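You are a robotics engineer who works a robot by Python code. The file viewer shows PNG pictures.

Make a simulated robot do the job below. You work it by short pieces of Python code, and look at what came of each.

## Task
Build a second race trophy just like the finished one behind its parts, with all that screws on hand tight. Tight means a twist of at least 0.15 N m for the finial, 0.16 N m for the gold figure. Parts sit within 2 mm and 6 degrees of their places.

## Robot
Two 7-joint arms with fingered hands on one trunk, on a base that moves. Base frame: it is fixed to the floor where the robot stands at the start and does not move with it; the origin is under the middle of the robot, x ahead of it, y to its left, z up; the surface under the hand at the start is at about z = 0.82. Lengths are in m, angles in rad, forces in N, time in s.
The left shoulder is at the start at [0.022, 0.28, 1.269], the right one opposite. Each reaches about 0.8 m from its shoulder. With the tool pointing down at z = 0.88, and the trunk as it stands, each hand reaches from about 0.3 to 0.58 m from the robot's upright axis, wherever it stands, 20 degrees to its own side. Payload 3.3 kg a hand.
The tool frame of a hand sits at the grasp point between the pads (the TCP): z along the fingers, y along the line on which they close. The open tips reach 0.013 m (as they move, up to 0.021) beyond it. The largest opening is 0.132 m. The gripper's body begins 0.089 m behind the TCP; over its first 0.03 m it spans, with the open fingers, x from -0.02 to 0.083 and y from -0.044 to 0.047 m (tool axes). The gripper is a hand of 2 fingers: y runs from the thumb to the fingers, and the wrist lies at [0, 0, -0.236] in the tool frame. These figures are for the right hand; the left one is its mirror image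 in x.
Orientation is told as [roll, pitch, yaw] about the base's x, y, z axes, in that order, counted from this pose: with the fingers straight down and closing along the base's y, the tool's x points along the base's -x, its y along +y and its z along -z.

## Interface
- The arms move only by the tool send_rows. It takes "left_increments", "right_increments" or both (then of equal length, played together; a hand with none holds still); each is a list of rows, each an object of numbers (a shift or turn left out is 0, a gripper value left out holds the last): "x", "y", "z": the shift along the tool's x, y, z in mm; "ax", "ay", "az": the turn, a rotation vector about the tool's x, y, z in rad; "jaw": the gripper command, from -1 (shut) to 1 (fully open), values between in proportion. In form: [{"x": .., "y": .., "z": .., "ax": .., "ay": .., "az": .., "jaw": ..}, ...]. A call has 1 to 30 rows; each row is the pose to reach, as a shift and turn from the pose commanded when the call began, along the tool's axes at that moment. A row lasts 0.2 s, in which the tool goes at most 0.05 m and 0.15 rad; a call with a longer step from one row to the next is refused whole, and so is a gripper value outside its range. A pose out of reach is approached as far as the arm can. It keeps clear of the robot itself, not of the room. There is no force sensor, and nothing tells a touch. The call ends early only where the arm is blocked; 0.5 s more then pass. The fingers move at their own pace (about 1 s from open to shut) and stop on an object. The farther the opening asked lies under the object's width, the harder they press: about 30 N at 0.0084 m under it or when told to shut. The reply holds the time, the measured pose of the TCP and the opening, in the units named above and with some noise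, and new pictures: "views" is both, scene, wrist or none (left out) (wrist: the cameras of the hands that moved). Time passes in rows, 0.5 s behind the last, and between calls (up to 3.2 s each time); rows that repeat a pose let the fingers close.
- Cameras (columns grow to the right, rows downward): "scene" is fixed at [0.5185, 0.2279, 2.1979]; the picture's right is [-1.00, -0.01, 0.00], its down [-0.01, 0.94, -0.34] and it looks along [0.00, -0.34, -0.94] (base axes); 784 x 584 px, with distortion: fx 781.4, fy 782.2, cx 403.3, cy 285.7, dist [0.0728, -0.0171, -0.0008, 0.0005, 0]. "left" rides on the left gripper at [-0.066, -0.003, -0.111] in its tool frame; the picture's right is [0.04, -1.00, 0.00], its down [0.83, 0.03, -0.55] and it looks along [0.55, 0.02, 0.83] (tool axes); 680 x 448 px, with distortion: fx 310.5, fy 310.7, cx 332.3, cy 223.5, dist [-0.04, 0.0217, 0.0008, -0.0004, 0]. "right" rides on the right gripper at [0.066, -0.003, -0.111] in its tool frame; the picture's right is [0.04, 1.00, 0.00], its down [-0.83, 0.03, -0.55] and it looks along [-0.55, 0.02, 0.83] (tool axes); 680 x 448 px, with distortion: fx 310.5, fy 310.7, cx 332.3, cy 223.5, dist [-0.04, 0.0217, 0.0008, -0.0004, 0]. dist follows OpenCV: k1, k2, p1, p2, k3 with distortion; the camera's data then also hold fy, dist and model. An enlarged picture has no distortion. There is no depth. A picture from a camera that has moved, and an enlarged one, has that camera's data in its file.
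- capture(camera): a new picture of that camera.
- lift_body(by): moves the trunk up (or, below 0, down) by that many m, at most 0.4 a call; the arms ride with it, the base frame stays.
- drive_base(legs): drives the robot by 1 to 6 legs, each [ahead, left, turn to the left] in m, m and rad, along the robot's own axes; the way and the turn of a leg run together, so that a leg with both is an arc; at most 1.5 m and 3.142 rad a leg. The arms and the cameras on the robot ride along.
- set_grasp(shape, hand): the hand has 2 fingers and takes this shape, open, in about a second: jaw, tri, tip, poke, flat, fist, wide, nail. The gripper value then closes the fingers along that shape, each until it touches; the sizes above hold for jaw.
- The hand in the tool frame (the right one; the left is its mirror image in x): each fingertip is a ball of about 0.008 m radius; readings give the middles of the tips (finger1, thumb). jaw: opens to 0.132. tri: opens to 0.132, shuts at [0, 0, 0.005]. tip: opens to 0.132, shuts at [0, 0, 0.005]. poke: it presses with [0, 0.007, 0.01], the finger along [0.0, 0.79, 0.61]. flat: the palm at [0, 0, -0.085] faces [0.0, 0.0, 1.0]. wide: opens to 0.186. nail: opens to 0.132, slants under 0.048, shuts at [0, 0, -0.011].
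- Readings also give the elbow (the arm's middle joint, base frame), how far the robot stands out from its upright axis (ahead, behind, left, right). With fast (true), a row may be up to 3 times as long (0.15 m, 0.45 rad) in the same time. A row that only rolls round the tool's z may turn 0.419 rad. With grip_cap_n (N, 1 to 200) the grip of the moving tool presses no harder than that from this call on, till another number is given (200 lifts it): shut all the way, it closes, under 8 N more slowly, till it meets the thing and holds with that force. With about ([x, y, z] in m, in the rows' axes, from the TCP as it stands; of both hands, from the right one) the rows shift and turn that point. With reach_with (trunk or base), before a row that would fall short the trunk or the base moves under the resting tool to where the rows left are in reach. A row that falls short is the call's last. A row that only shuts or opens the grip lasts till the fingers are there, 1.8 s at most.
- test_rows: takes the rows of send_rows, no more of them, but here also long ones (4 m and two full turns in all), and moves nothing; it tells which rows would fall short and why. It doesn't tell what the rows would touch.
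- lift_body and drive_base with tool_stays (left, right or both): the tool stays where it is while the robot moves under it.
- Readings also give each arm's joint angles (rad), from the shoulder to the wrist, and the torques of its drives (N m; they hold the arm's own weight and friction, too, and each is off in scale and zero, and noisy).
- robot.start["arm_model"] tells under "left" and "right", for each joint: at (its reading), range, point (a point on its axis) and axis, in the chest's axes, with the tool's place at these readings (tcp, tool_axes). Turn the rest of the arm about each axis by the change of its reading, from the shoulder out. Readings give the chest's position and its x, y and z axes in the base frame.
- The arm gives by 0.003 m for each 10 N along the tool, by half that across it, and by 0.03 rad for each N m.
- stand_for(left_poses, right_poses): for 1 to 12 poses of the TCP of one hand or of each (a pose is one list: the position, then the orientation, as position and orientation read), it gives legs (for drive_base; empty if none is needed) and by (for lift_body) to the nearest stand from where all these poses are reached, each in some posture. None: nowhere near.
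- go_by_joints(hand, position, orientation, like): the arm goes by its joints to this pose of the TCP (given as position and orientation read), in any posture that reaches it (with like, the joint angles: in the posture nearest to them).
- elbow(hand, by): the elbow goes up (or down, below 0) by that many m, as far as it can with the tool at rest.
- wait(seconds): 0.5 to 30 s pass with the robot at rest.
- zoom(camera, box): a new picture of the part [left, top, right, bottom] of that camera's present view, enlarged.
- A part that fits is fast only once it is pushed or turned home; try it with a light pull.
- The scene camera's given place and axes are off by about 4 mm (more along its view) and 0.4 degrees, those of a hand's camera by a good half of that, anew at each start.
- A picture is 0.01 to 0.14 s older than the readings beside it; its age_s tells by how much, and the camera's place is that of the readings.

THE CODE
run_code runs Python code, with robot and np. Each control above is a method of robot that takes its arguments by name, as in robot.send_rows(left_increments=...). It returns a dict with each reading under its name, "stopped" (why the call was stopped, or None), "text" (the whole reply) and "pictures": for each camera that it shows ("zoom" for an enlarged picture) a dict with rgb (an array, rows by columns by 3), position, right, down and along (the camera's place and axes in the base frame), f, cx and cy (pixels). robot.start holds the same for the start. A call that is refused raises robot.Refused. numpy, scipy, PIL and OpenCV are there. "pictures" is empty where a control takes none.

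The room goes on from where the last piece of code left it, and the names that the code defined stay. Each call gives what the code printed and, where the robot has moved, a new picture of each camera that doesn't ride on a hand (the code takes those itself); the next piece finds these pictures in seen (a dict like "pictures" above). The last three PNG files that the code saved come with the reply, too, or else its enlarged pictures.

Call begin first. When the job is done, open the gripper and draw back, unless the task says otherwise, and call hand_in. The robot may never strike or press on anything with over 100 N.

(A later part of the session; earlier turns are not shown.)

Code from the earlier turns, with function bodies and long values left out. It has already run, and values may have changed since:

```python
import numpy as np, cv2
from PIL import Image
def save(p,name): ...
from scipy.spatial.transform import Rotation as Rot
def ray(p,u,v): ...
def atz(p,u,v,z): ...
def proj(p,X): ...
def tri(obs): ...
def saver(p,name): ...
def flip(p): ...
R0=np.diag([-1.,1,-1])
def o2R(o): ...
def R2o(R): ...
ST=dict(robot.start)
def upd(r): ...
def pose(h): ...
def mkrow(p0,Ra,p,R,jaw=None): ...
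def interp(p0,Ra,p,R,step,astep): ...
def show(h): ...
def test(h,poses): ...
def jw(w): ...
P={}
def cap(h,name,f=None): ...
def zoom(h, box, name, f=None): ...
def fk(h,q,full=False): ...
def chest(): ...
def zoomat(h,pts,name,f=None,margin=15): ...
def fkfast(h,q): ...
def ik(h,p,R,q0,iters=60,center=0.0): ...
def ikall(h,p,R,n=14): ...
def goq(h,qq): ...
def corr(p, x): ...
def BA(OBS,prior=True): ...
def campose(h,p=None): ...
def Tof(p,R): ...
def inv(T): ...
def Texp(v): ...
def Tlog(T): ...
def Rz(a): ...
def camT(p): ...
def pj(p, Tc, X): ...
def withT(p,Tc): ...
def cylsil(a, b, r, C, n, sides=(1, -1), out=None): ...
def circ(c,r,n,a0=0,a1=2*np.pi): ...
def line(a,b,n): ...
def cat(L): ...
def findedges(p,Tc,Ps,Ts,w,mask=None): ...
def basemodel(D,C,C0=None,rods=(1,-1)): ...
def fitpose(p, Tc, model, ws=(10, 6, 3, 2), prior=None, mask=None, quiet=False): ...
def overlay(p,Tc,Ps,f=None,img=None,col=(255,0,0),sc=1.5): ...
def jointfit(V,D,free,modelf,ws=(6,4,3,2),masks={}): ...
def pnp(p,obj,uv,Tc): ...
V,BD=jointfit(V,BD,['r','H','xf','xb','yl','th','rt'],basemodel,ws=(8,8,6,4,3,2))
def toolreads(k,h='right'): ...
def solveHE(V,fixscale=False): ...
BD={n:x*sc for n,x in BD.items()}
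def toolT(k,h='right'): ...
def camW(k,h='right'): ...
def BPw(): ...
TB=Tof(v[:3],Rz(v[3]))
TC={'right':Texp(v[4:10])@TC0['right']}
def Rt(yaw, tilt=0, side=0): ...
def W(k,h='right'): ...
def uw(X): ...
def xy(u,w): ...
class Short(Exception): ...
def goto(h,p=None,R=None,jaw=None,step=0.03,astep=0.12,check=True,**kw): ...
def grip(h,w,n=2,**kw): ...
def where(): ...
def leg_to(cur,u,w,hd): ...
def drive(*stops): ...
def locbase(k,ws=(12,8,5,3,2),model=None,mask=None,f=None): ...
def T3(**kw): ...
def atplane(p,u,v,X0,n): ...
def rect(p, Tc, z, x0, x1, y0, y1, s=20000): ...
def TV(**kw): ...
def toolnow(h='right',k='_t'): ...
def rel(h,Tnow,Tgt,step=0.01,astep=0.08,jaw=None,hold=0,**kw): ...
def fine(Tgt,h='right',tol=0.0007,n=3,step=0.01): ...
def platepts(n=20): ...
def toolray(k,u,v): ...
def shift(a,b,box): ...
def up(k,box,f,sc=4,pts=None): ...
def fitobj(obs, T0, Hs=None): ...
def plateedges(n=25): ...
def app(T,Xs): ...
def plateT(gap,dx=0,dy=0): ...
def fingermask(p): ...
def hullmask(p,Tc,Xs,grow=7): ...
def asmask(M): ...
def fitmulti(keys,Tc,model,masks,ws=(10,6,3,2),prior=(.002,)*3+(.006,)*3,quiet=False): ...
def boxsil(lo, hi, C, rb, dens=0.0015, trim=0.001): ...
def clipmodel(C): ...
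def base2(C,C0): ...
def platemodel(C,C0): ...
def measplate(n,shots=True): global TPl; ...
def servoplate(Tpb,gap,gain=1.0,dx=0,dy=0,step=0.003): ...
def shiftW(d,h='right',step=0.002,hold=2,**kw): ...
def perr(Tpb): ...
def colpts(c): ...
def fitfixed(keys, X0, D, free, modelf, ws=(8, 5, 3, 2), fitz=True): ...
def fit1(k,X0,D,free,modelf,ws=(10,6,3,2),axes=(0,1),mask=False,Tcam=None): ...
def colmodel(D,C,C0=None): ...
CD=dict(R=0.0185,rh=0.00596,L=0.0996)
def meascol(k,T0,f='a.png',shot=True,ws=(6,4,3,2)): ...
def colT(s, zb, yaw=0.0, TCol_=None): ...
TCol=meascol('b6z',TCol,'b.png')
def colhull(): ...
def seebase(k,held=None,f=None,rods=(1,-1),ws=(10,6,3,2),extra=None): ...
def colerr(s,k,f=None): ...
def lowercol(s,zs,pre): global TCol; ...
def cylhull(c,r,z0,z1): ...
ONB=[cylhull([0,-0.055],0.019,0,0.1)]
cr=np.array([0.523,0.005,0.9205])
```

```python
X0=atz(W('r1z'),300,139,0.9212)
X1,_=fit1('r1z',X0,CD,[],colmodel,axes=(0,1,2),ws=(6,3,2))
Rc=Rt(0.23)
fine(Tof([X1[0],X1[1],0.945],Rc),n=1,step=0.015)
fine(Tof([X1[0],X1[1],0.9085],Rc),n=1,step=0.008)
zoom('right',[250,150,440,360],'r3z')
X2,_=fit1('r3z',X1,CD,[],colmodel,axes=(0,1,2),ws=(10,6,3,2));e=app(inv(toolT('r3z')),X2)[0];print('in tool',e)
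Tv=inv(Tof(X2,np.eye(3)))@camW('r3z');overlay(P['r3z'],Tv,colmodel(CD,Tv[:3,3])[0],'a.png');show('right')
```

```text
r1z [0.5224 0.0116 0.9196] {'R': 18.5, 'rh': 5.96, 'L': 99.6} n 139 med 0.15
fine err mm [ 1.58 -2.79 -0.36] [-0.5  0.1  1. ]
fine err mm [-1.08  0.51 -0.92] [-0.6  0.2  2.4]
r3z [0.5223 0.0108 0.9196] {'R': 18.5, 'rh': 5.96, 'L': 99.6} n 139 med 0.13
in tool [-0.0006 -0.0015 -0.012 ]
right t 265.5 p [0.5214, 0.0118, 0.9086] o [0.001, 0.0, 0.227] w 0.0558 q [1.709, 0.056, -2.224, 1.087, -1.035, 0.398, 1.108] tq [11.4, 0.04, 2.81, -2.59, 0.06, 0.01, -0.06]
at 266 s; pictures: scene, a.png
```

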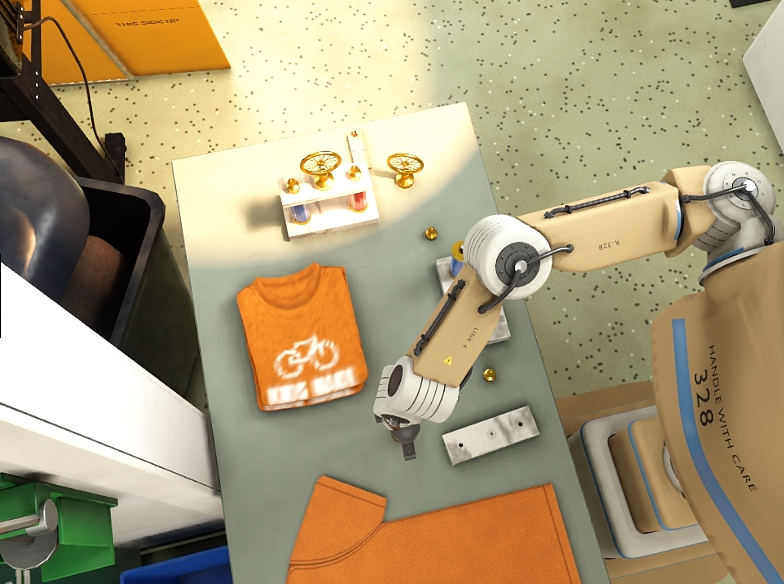

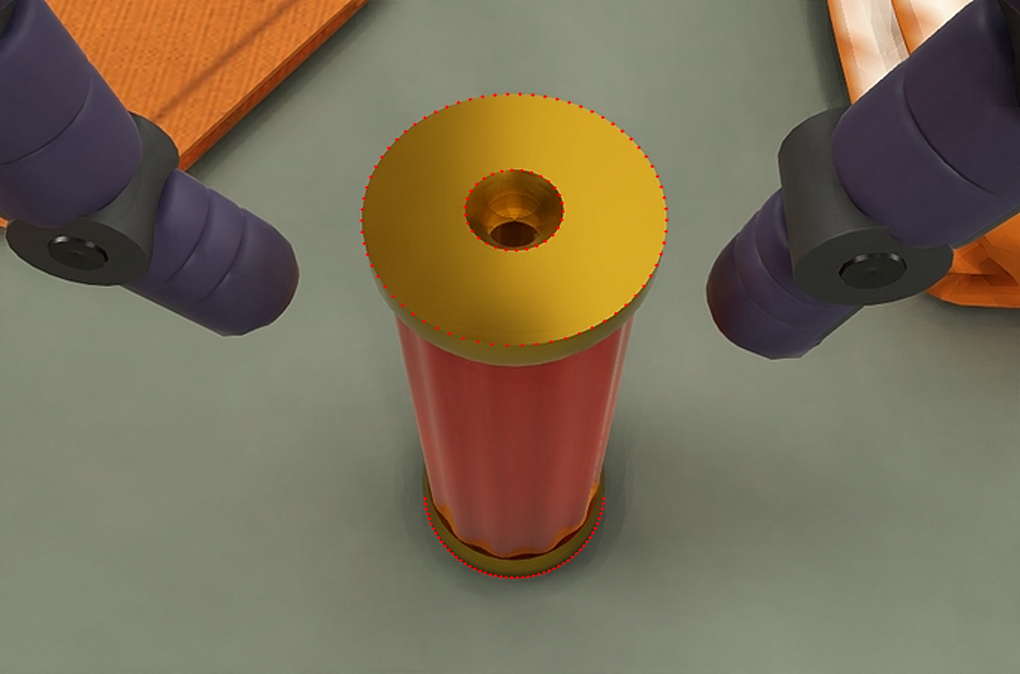

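```python
T=toolT('r3z');shiftW(T[:3,:3]@np.array([e[0],e[1],0])*0.9)
grip('right',0.0,n=3,grip_cap_n=22)
shiftW(np.array([0,0,0.03]),step=0.006)
TCol=meascol('r4z',Tof([0.001,0.0,-0.012],R0),ws=(8,6,3,2))
shiftW(np.array([0,0,0.10]),step=0.015,hold=0)
goto('right',[0.42,-0.08,1.11],Rc,step=0.02)
drive((-0.05,0.055,0.233),(-0.05,-0.04,0.233))
TCol=meascol('r5z',TCol,'b.png');show('right')
```

```text
grip 0.0293 [[0.0003, 0.0224, 0.0058], [0.0001, -0.0217, 0.0049]]
fit n [79] inl 73 med 0.09 px
top in tool [  1.24   0.87 -12.05] bottom [-0.42 -0.23 87.53]
robot -0.0365 -0.0499 0.234 uw [-0.0469 -0.0403] chest [-0.0334, -0.048, 1.2725] out [0.401, 0.299, 0.557, 0.469]
fit n [76] inl 73 med 0.07 px
top in tool [  1.39   0.84 -12.5 ] bottom [-0.34 -0.18 87.08]
right t 275.9 p [0.3616, -0.1922, 1.1084] o [0.001, 0.002, 0.227] w 0.0293 q [2.325, 0.515, -2.042, 1.967, -1.257, 0.557, 1.396] tq [9.09, -1.49, 3.66, -2.62, -0.01, -0.01, -0.02]
at 276 s; pictures: scene, a.png, b.png
```

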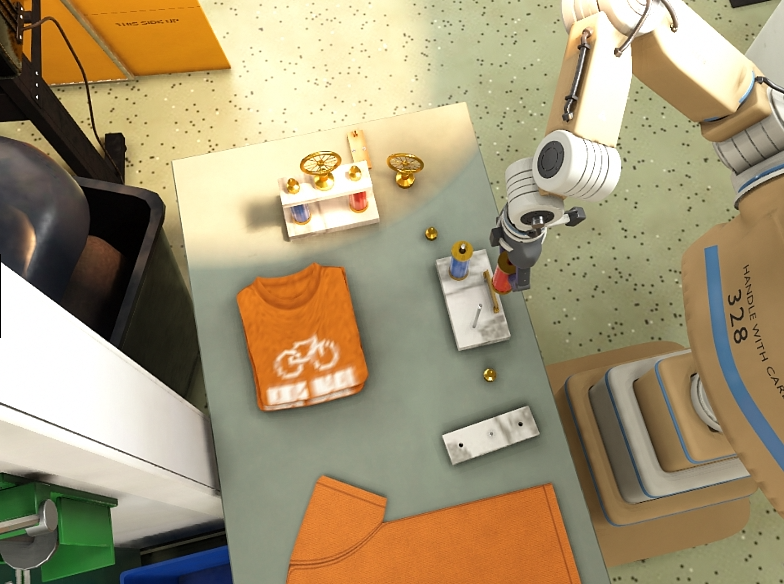

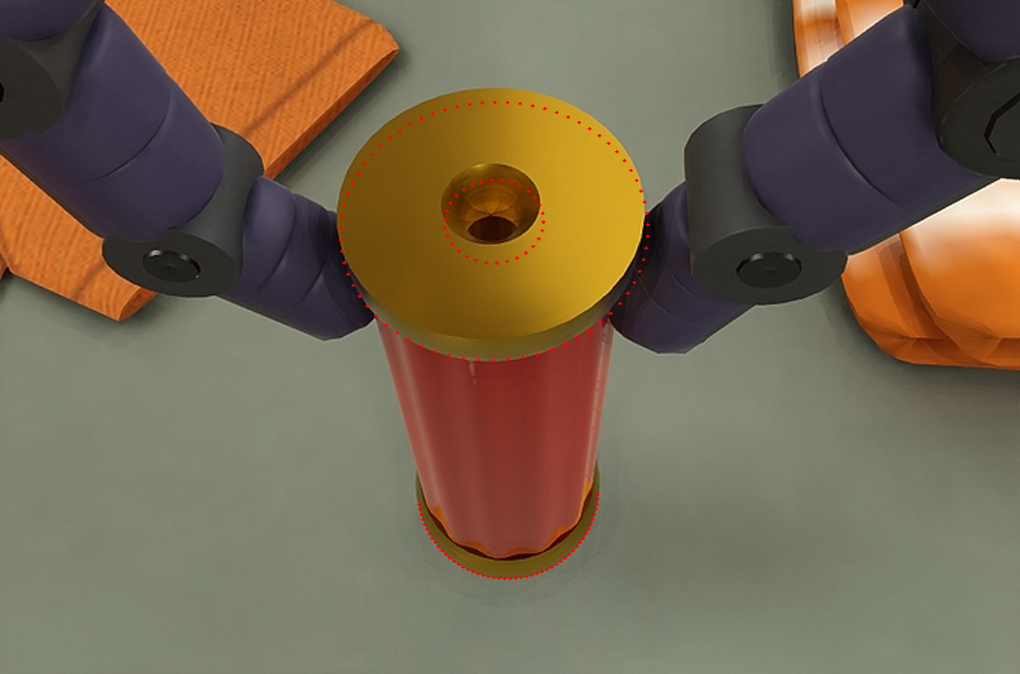

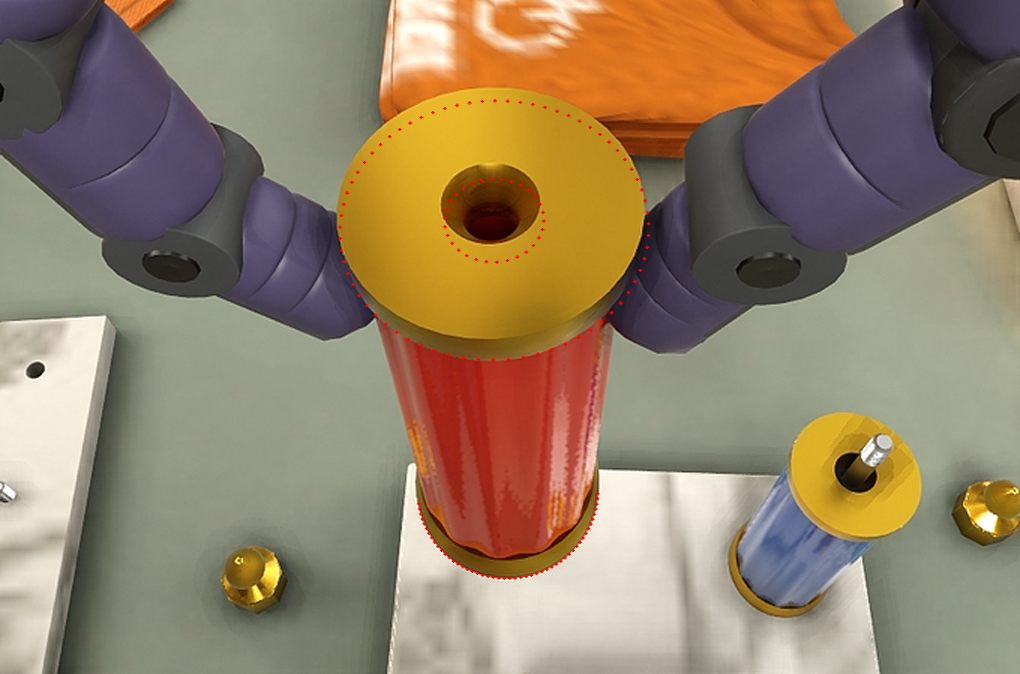

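```python
TCol=meascol('r5z',Tof([-0.0012,0.0011,-0.0125],R0),'b.png',shot=False,ws=(8,6,3,2))
G=colT(1,BD['H']+0.03);print(R2o(G[:3,:3]))
goto('right',G[:3,3],G[:3,:3],step=0.02,astep=0.08)
fine(colT(1,BD['H']+0.006),n=1)
for i in range(3):
    top,bot=colerr(1,'r7z','a.png')
    if np.hypot(*bot[:2])<0.0005: break
    shiftW(TB[:3,:3]@(np.array([0,0,BD['H']+0.004])-bot)*0.9)
```

```text
fit n [145] inl 144 med 0.07 px
top in tool [ -0.58   1.38 -13.25] bottom [-0.09 -0.19 86.34]
[ 0.0158 -0.0049  0.2308]
fine err mm [-1.77  0.16  0.69] [-2.3 -0.3 -6.2]
fit n [108] inl 108 med 0.08 px
   base shift [ 0.1  0.2 -0.1  1.1 -0.3  1.3]
top [ -1.65   0.6  232.  ] bottom [ -1.64   0.72 132.4 ]
fit n [113] inl 112 med 0.06 px
   base shift [ 0.4 -0.1  0.5  1.3 -0.2  1.6]
top [ -0.37   0.09 228.47] bottom [ -0.31   0.19 128.87]
at 279 s; pictures: scene, b.png, a.png
```

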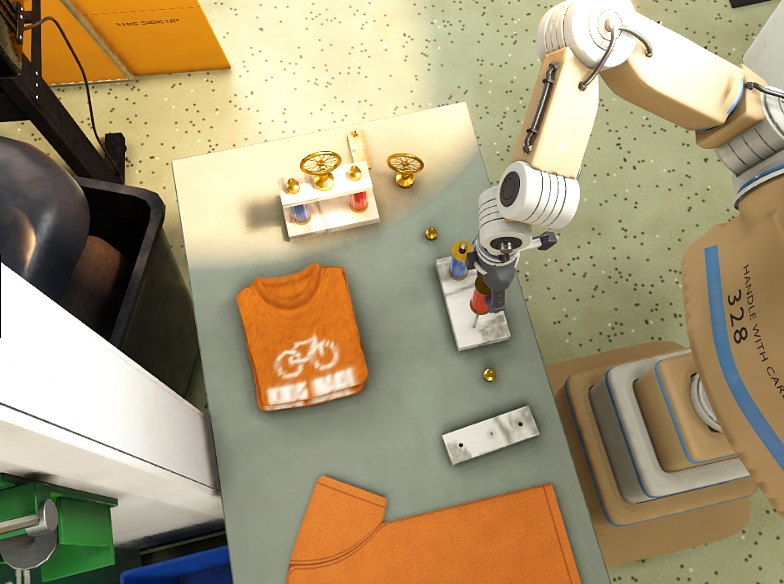

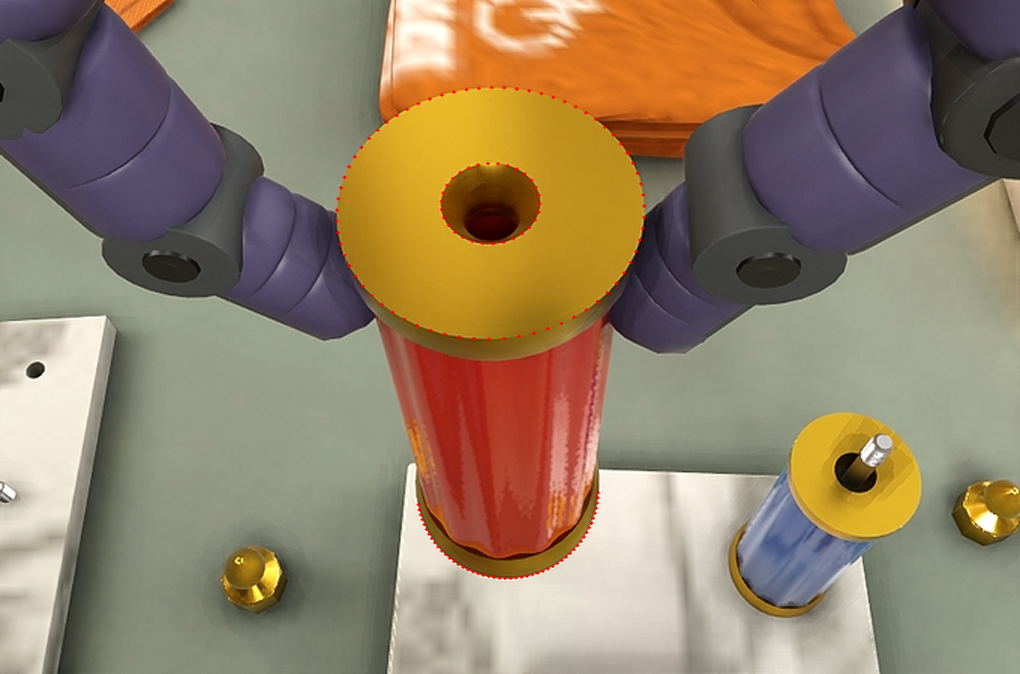

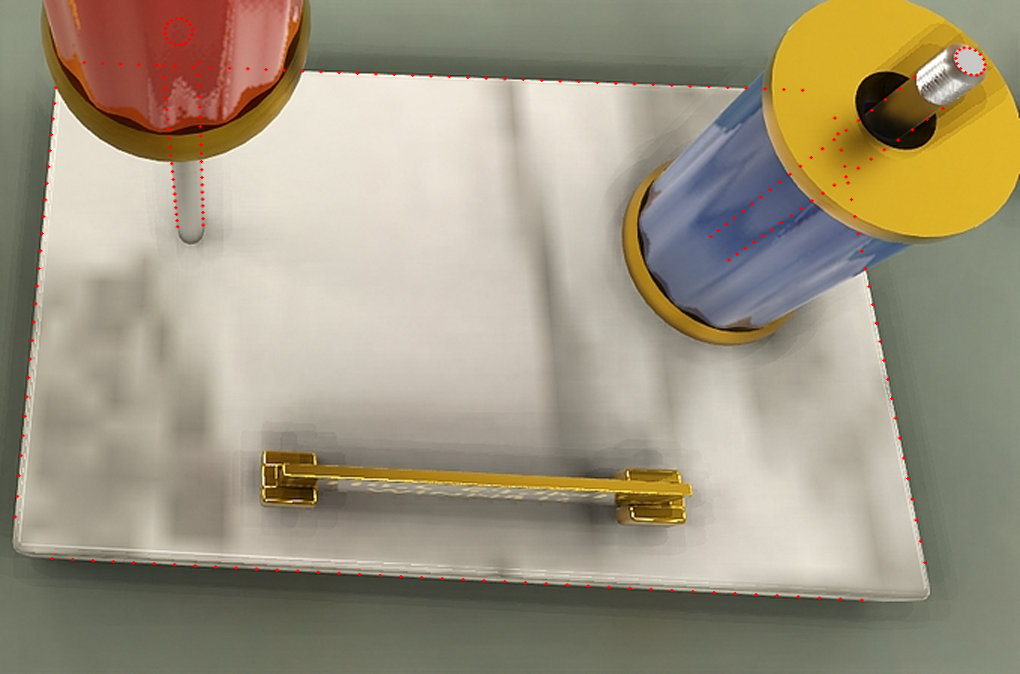

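```python
ok=lowercol(1,[0.115,0.08,0.04,0.018,-0.0003],'r8')
if ok:
    grip('right',0.055,n=2)
    shiftW(np.array([0,0,0.12]),step=0.015,hold=0)
    ONB.append(cylhull([0,0.055],0.019,0,0.1))
    goto('right',[0.37,-0.235,1.07],Rt(0.23));grip('right',0.09)
    Tt=seebase('r9z')
    im=None
    for s in(1,-1):
        X1,_=fit1('r9z',[0,s*0.055,0.1],CD,[],colmodel,axes=(0,1,2),ws=(5,3,2),Tcam=V['r9z'])
        Tv=inv(Tof(X1,np.eye(3)))@V['r9z'];im=overlay(P['r9z'],Tv,colmodel(CD,Tv[:3,3])[0],'b.png',img=im)
```

```text
fit n [107] inl 107 med 0.07 px
   base shift [ 0.4 -0.1  0.5  1.3 -0.2  1.5]
top [ -0.37   0.11 228.47] bottom [ -0.31   0.19 128.87]
fit n [143] inl 143 med 0.08 px
top in tool [ -0.56   1.38 -13.29] bottom [-0.13 -0.18 86.3 ]
fit n [105] inl 104 med 0.06 px
   base shift [ 0.7 -0.1 -0.   1.7  0.4  0.1]
top [  0.76   0.36 213.71] bottom [  0.88   0.51 114.11]
tq [9.42, -1.58, 3.6, -2.45, 0.03, 0.17, -0.07]
fit n [146] inl 146 med 0.08 px
top in tool [ -0.58   1.38 -13.26] bottom [-0.12 -0.17 86.32]
fit n [95] inl 95 med 0.05 px
   base shift [-0.1  0.1 -0.2  1.3  0.7  1.1]
top [  0.02  -0.36 179.94] bottom [ 0.12 -0.12 80.34]
tq [9.72, -1.26, 3.67, -1.9, 0.08, -0.08, -0.01]
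fit n [146] inl 146 med 0.07 px
top in tool [ -0.61   1.42 -13.24] bottom [-0.09 -0.1  86.35]
fit n [98] inl 98 med 0.06 px
   base shift [ 0.4 -0.2  0.2  0.3 -0.1  0.9]
top [  0.85  -0.17 139.39] bottom [ 0.85  0.09 39.79]
tq [9.85, -1.05, 3.68, -1.8, 0.06, -0.06, 0.0]
fit n [133] inl 133 med 0.09 px
top in tool [ -0.68   1.4  -13.23] bottom [-0.26 -0.09 86.35]
fit n [103] inl 103 med 0.06 px
   base shift [ 0.3 -0.4 -1.2  0.3  0.3  1.1]
top [ -0.7    0.15 118.14] bottom [-0.54  0.4  18.54]
tq [9.89, 0.23, 3.44, -1.55, 0.08, 0.24, -0.06]
fit n [133] inl 133 med 0.07 px
top in tool [ -0.6    1.47 -13.4 ] bottom [ 0.   -0.25 86.18]
fit n [103] inl 103 med 0.06 px
   base shift [-0.9 -0.5  0.1 -0.6  2.3  0.7]
top [  0.46  -0.63 100.46] bottom [ 0.55 -0.51  0.86]
tq [10.04, 0.29, 3.39, -1.12, -0.05, 0.19, -0.03]
grip 0.0549 [[-0.0005, 0.036, 0.0051], [0.0007, -0.0367, 0.0043]]
grip 0.0864 [[0.0001, 0.0531, 0.0053], [-0.0001, -0.0527, 0.0048]]
fit n [73] inl 73 med 0.05 px
   base shift [-0.2 -0.5 -0.3 -0.7 -1.7  0.9]
r9z [0.0005 0.0544 0.1008] {'R': 18.5, 'rh': 5.96, 'L': 99.6} n 115 med 0.14
r9z [ 0.0007 -0.0547  0.1006] {'R': 18.5, 'rh': 5.96, 'L': 99.6} n 126 med 0.17
at 297 s; pictures: scene, a.png, b.png
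```

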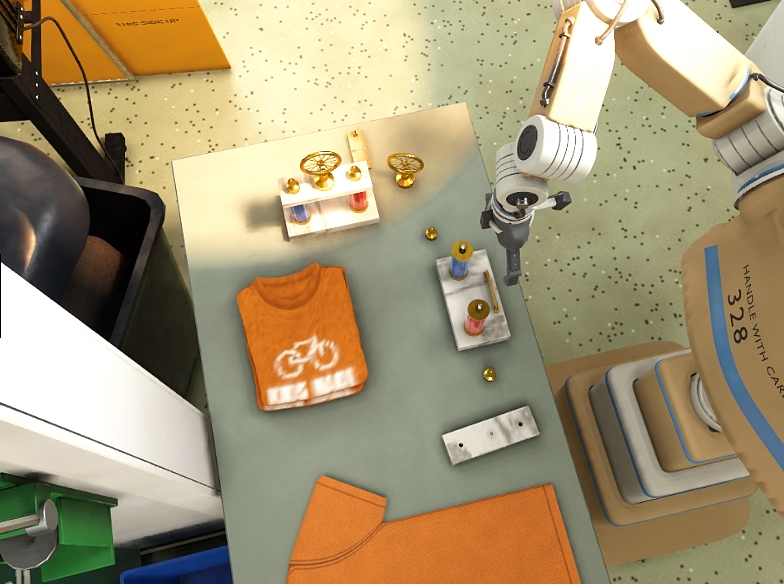

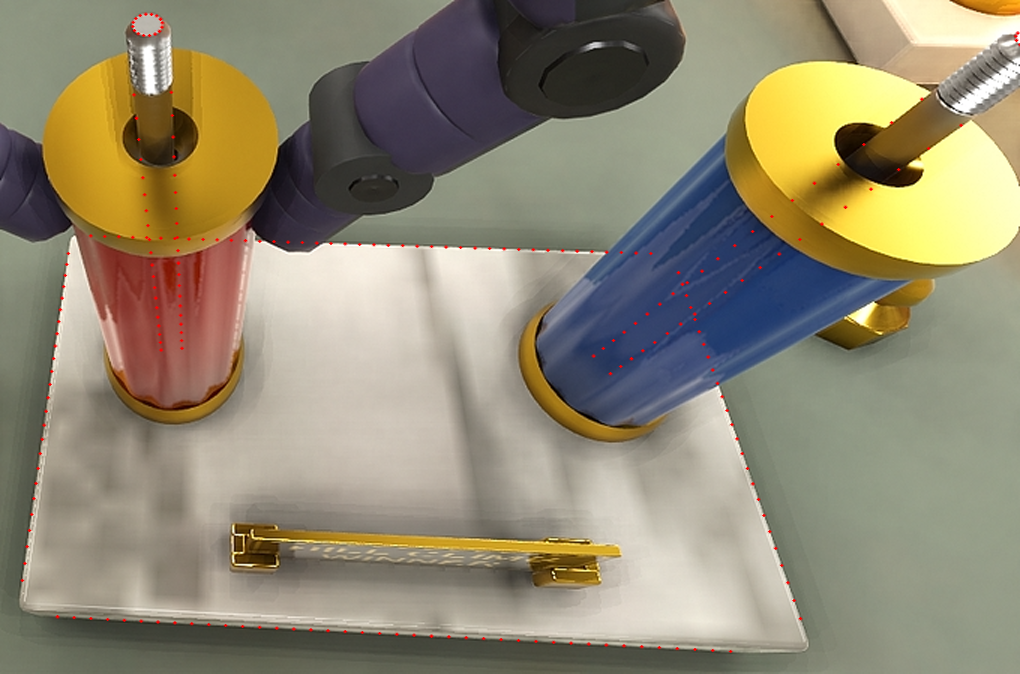

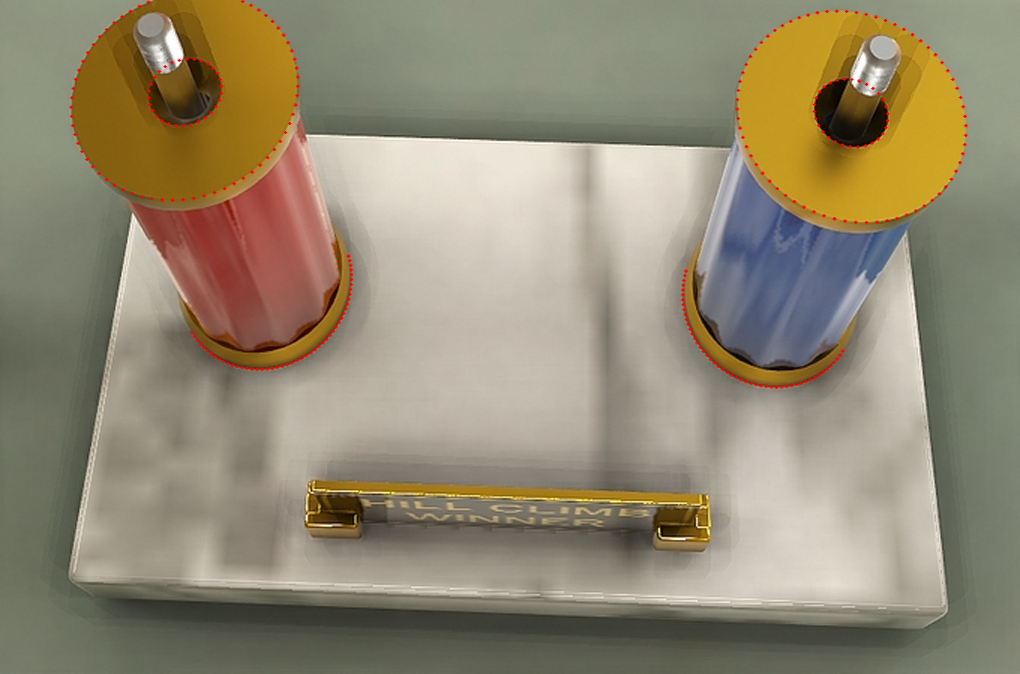

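```python
drive((-0.047,0.065,0.234))
sc_=np.array([0.368,0.013,0.8345])
SP=[sc_+Rz(0.338)@np.array([a_,b_,0]) for a_ in(-.085,.085) for b_ in(-.028,.028)]
goto('right',[0.36,-0.01,1.04],Rt(1.4));goto('right',[0.365,-0.0,1.0],Rt(1.8));upd(robot.wait(seconds=0.5));zoomat('right',SP,'l1z','a.png',8)
goto('right',[0.372,0.012,0.99],Rt(0.338));goto('right',[0.375,0.015,0.93],Rt(0.338));upd(robot.wait(seconds=0.5));zoomat('right',SP,'l2z','b.png',8);show('right')
```

```text
robot -0.0617 0.0532 0.233 uw [-0.0479  0.0659] chest [-0.0581, 0.0553, 1.2715] out [0.399, 0.299, 0.556, 0.508]
right t 306.9 p [0.3734, 0.0165, 0.9285] o [-0.003, -0.003, 0.345] w 0.0864 q [1.772, 0.138, -2.089, 1.487, -1.094, 0.222, 1.243] tq [10.97, 1.48, 3.52, -1.25, 0.01, -0.05, -0.02]
at 307 s; pictures: scene, a.png, b.png
```

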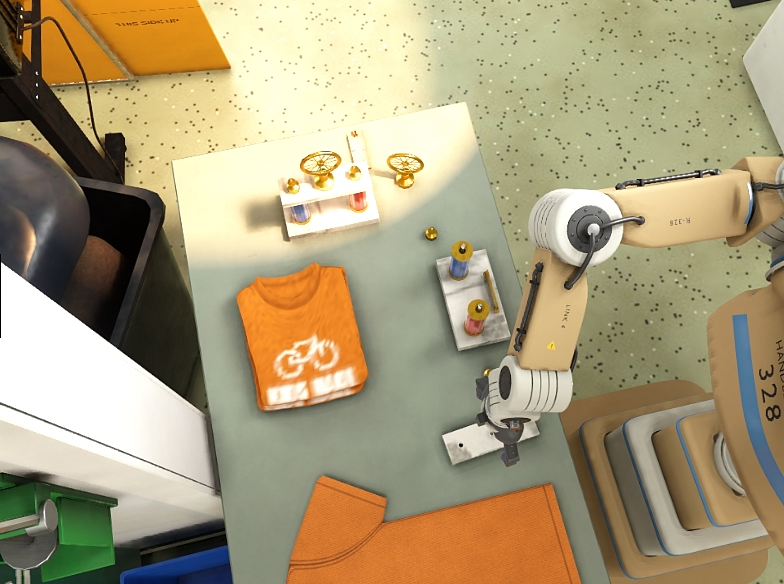

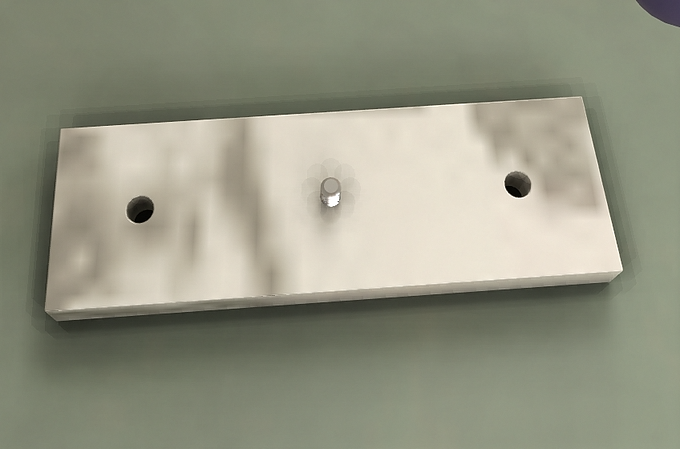

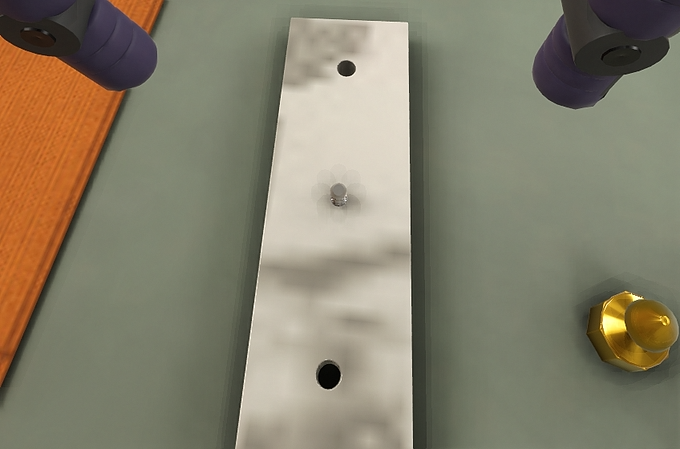

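```python
h1,e1=T3(l1z=(518,184),l2z=(346,68));h2,e2=T3(l1z=(140,209),l2z=(329,374));st,e3=T3(l1z=(330,185),l2z=(338,189));print(h1,e1,h2,e2,st,e3,np.linalg.norm(h1-h2))
sy=np.arctan2(*(h1-h2)[[1,0]]);TS=Tof((h1+h2)/2,Rz(sy-np.pi/2));print(sy)
for k,uv in(('l1z',(61,128)),('l1z',(582,96)),('l1z',(623,270)),('l1z',(45,311)),('l2z',(291,18)),('l2z',(409,22)),('l1z',(126,209))): print(app(inv(TS),atz(W(k),*uv,TS[2,3]))[0]*1000)
SD=dict(a=0.055,rh=0.004,hx=0.026,hy=0.081,th=0.014,sh=0.01,rt=0.0019)
def slabmodel(D,C,C0=None):
    C0=C if C0 is None else C0
    L=[circ([0,s*D['a'],0],D['rh'],24) for s in(1,-1)]+[circ([0,0,D['sh']],D['rt'],12)];m=0.003;x,y=D['hx'],D['hy']
    for (a_,b_,outside,n) in (([-x,-y+m],[-x,y-m],C0[0]<-x,50),([x,-y+m],[x,y-m],C0[0]>x,50),([-x+m,y],[x-m,y],C0[1]>y,20),([-x+m,-y],[x-m,-y],C0[1]<-y,20)):
        z=-D['th'] if outside else 0;L.append(line(a_+[z],b_+[z],n))
    return cat(L)
SD['sh']=st[2]-TS[2,3]
Vs={k:inv(TS)@camW(k) for k in('l1z','l2z')}
Vs,SD=jointfit(Vs,SD,['rh','hx','hy','th','sh'],slabmodel,ws=(8,6,4,3,2))
for k,f in(('l1z','a.png'),('l2z','b.png')):
    overlay(P[k],Vs[k],slabmodel(SD,Vs[k][:3,3])[0],f);Tk=camW(k)@inv(Vs[k]);print(Tk[:3,3],Rot.from_matrix(Tk[:3,:3]).as_rotvec())
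```

```text
[0.42   0.0347 0.8337] [0.08, 0.08] [ 0.3164 -0.0018  0.8344] [0.01, 0.01] [0.3679 0.0164 0.8449] [0.17, 0.17] 0.10983341130422093
0.3385096423045349
[-26.0553 -79.5195   0.    ]
[-25.4516  79.5741   0.    ]
[25.9639 79.3867  0.    ]
[ 25.6563 -79.7094   0.    ]
[-25.5793  79.1185   0.    ]
[26.5326 79.4507  0.    ]
[ -0.389  -58.9782   0.    ]
8 364 0.624 0.781 {'a': 55.0, 'rh': np.float64(3.82), 'hx': np.float64(26.0), 'hy': np.float64(79.86), 'th': np.float64(12.85), 'sh': np.float64(11.09), 'rt': 1.9}
6 370 0.959 0.078 {'a': 55.0, 'rh': np.float64(3.84), 'hx': np.float64(26.01), 'hy': np.float64(79.87), 'th': np.float64(12.77), 'sh': np.float64(11.22), 'rt': 1.9}
4 365 0.964 0.076 {'a': 55.0, 'rh': np.float64(3.84), 'hx': np.float64(26.0), 'hy': np.float64(79.87), 'th': np.float64(12.85), 'sh': np.float64(11.05), 'rt': 1.9}
3 362 0.975 0.072 {'a': 55.0, 'rh': np.float64(3.84), 'hx': np.float64(25.97), 'hy': np.float64(79.87), 'th': np.float64(13.07), 'sh': np.float64(10.41), 'rt': 1.9}
2 351 0.983 0.062 {'a': 55.0, 'rh': np.float64(3.84), 'hx': np.float64(25.97), 'hy': np.float64(79.88), 'th': np.float64(13.11), 'sh': np.float64(10.16), 'rt': 1.9}
[0.3679 0.0167 0.8331] [-0.0049 -0.0057 -1.2344]
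[0.3682 0.0167 0.8337] [-0.0032  0.001  -1.2349]
at 307 s; pictures: a.png, b.png
```

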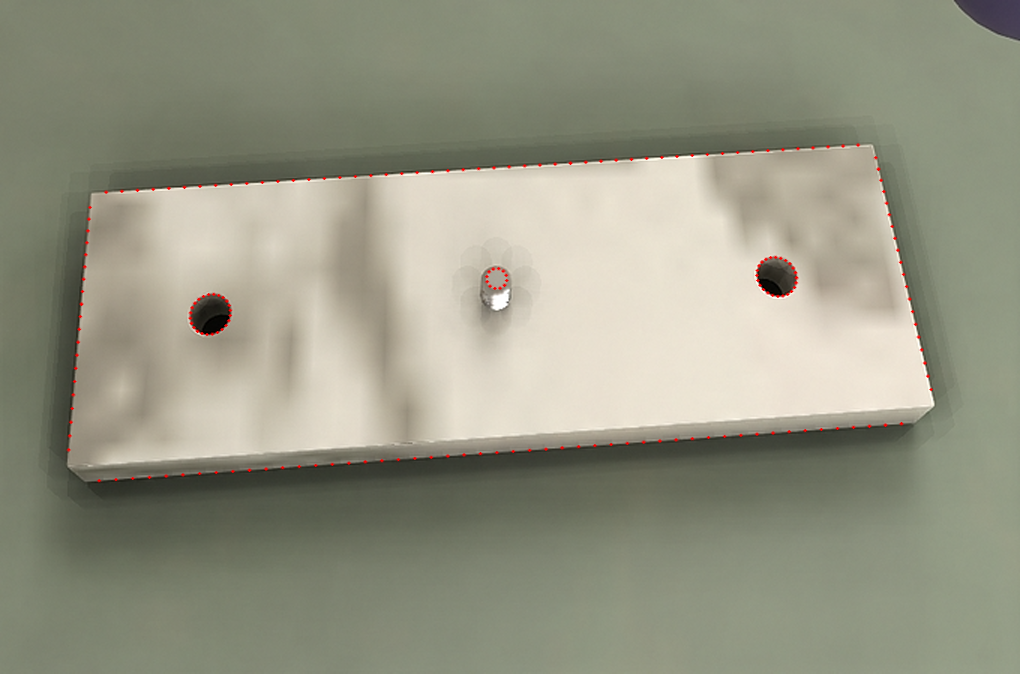

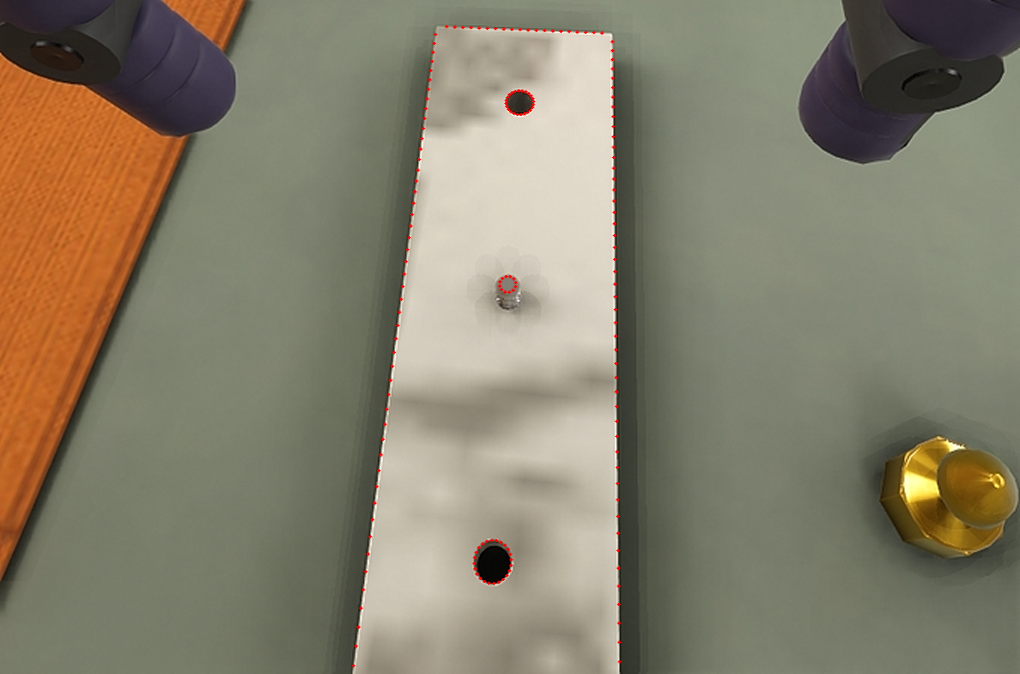

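```python
SD.update(th=0.0137,sh=0.011,hx=0.026,hy=0.0799,rh=0.00384)
TS=Tof([0.3681,0.0167,0.8336],Rz(-1.2346));sy=-1.2346+np.pi/2
grip('right',0.066)
Rs=Rt(sy)
fine(Tof([0.3681,0.0167,0.85],Rs),n=1,step=0.015)
fine(Tof([0.3681,0.0167,0.8342],Rs),n=2,step=0.004)
def measslab(k,T0,f='a.png',ws=(8,5,3,2),prior=(.002,)*3+(.02,)*3):
    cap('right',k);zoom('right',[240,115,450,300],k+'a');zoom('right',[230,300,470,447],k+'b');ks=[k,k+'a',k+'b']
    Tv=fitmulti(ks,inv(T0)@TC['right'],lambda C,C0:slabmodel(SD,C),{q:fingermask(P[q]) for q in ks},ws=ws,prior=prior)
    Tn=TC['right']@inv(Tv);print('slab in tool',(Tlog(inv(TSl0)@Tn)*1000).round(2))
    if f: Image.fromarray(np.vstack([overlay(P[q],Tv,slabmodel(SD,Tv[:3,3])[0],sc=1.2) for q in ks[1:]])).save(f)
    return Tn
TSl0=Tof([0,0,0],np.array([[0,-1,0],[-1,0,0],[0,0,-1.]]))
TSl=measslab('l3',inv(toolnow())@TS);show('right')
```

```text
grip 0.0658 [[0.001, 0.0394, 0.0052], [-0.0002, -0.0419, 0.0053]]
fine err mm [ 2.07 -2.    0.41] [-1.1  1.1  0.7]
fine err mm [-0.57  0.    0.21] [-3.2 -1.2  0.9]
fit n [112, 70, 32] inl 206 med 0.13 px
slab in tool [-0.19  0.61 -0.79  0.67 -4.79 -0.4 ]
right t 311.5 p [0.3675, 0.0159, 0.8355] o [0.003, -0.001, 0.335] w 0.0657 q [1.546, 0.084, -2.164, 1.311, -0.977, 0.11, 1.169] tq [10.77, 0.58, 3.25, -0.84, 0.05, -0.05, -0.05]
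at 312 s; pictures: scene, a.png
```

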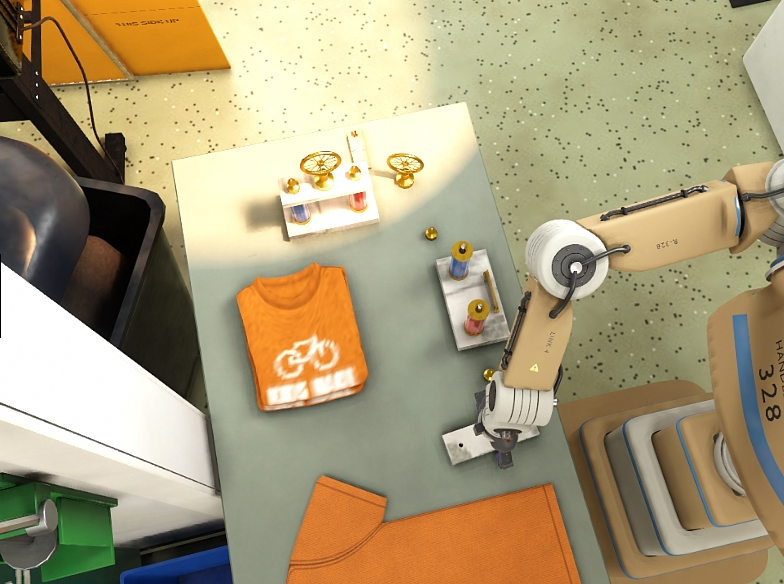

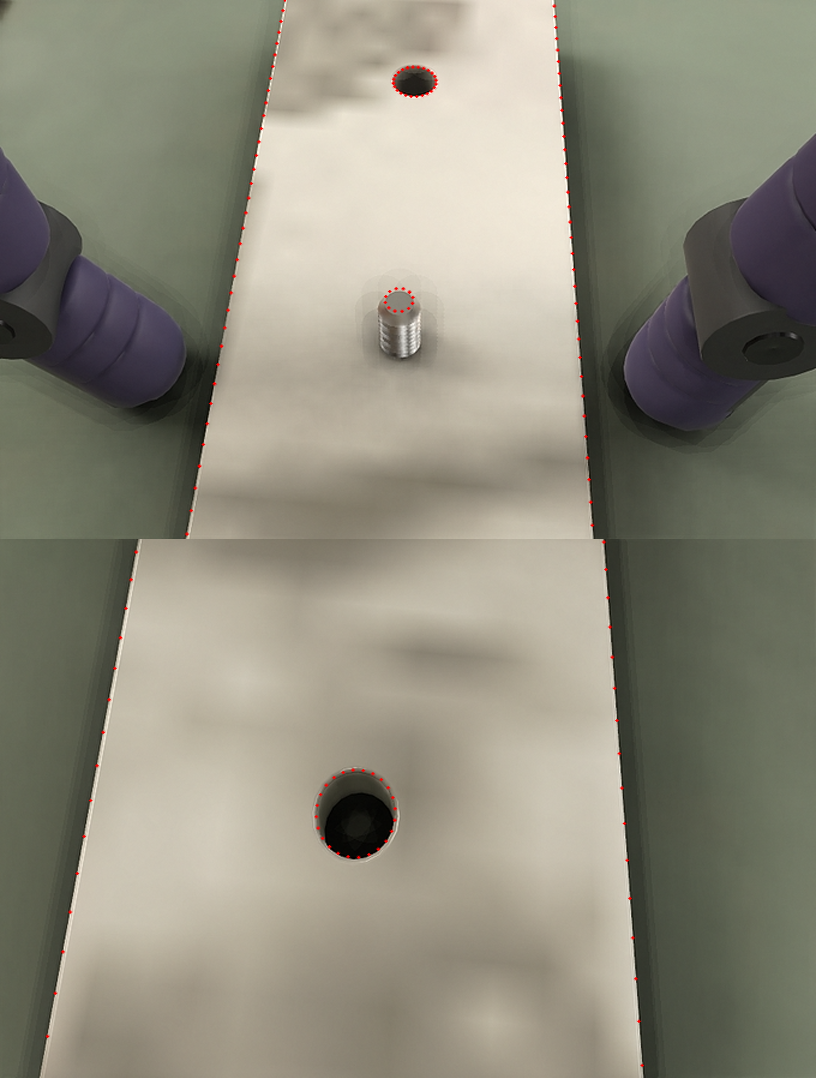

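```python
shiftW(np.array([0,0,-0.0009]))
grip('right',0.0,n=3,grip_cap_n=30)
TSl=measslab('l4',TSl,None)
shiftW(np.array([0,0,0.015]),step=0.003);TSl=measslab('l5',TSl,None)
upd(robot.wait(seconds=2));TSl=measslab('l6',TSl);show('right');print(ST['right_fingertips'])
```

```text
grip 0.0483 [[0.0005, 0.0331, 0.0045], [-0.0004, -0.0334, 0.0049]]
fit n [117, 55, 21] inl 186 med 0.13 px
slab in tool [-0.13  0.14 -0.77  0.07 -6.86 -0.04]
fit n [124, 62, 40] inl 219 med 0.13 px
slab in tool [-0.73  0.24 -0.02 -0.38 -9.17 -0.5 ]
fit n [123, 64, 38] inl 214 med 0.15 px
slab in tool [ -0.74   0.24  -0.01   0.09 -10.02  -0.51]
right t 316.9 p [0.3683, 0.0154, 0.8476] o [0.004, 0.0, 0.335] w 0.047 q [1.576, 0.096, -2.145, 1.347, -1.004, 0.115, 1.183] tq [11.67, -0.03, 3.71, -1.11, 0.01, 0.04, -0.05]
[[-0.0006, 0.0309, 0.0039], [-0.0002, -0.0298, 0.0037]]
at 317 s; pictures: scene, a.png
```

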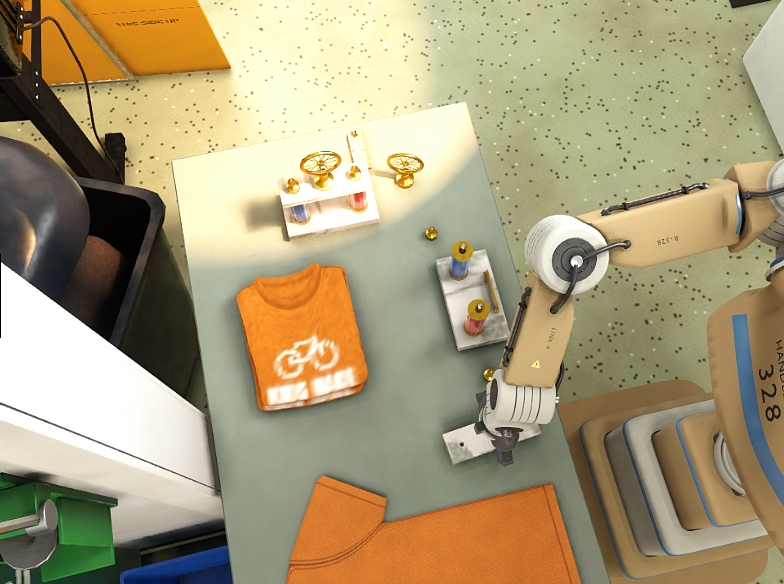

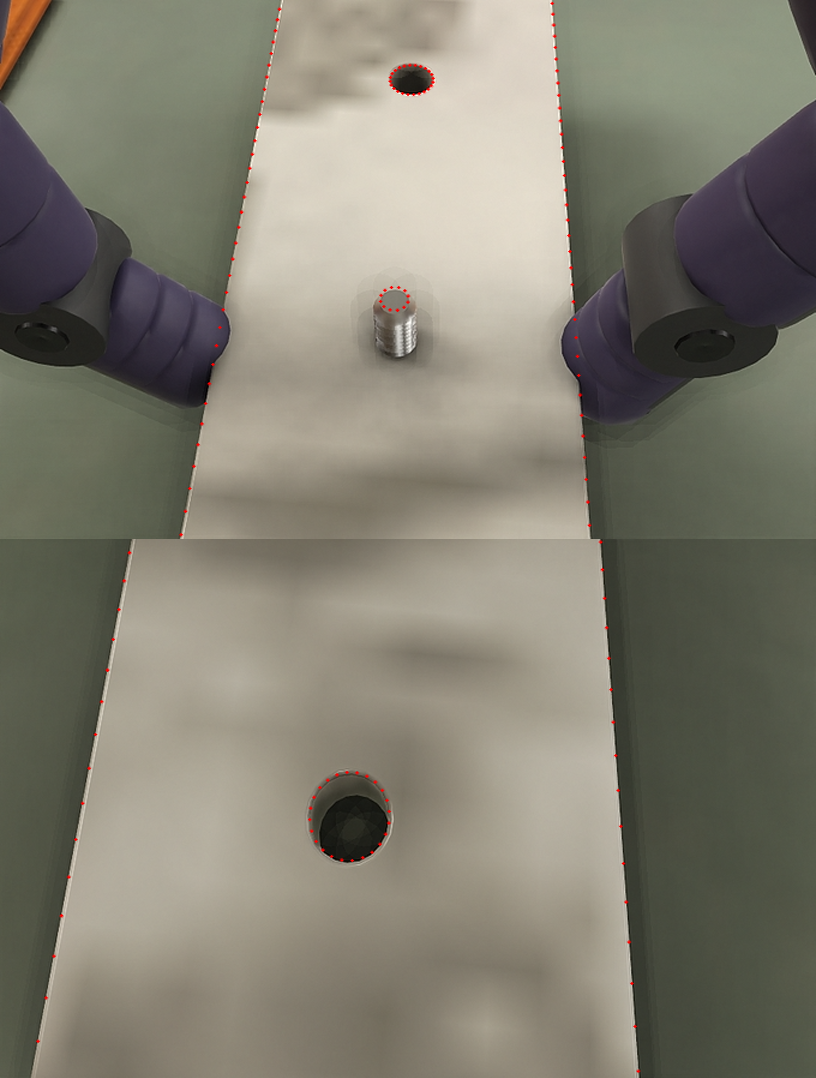

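```python
shiftW(np.array([0,0,0.17]),step=0.012,hold=0)
def slabT(zb): return TB@Tof([0,0,zb+SD['th']],np.eye(3))@inv(TSl)
G=slabT(BD['H']+0.04);print(G[:3,3],R2o(G[:3,:3]))
goto('right',G[:3,3],G[:3,:3],step=0.015,astep=0.07)
TSl=measslab('l7',TSl,None)
fine(slabT(BD['H']+0.012),n=2,step=0.006);show('right')
TSl=measslab('l8',TSl);save(P['l8'],'b.png')
```

```text
[ 0.4064 -0.2273  1.0223] [0.01   0.0001 1.8021]
fit n [126, 60, 48] inl 225 med 0.16 px
slab in tool [-0.74  0.16 -0.18 -0.84 -9.85 -0.46]
fine err mm [-0.84  0.99 -1.38] [ 5.2 -2.3 -2.2]
right t 327.8 p [0.4059, -0.2258, 0.994] o [0.005, -0.003, 1.803] w 0.047 q [2.086, 0.822, -2.26, 1.747, -1.211, 0.281, -0.716] tq [9.62, -5.03, 4.03, -2.06, 0.07, -0.01, -0.06]
fit n [155, 64, 39] inl 248 med 0.18 px
slab in tool [-0.58  0.16 -0.3  -1.19 -3.23 -0.58]
at 328 s; pictures: scene, a.png, b.png
```

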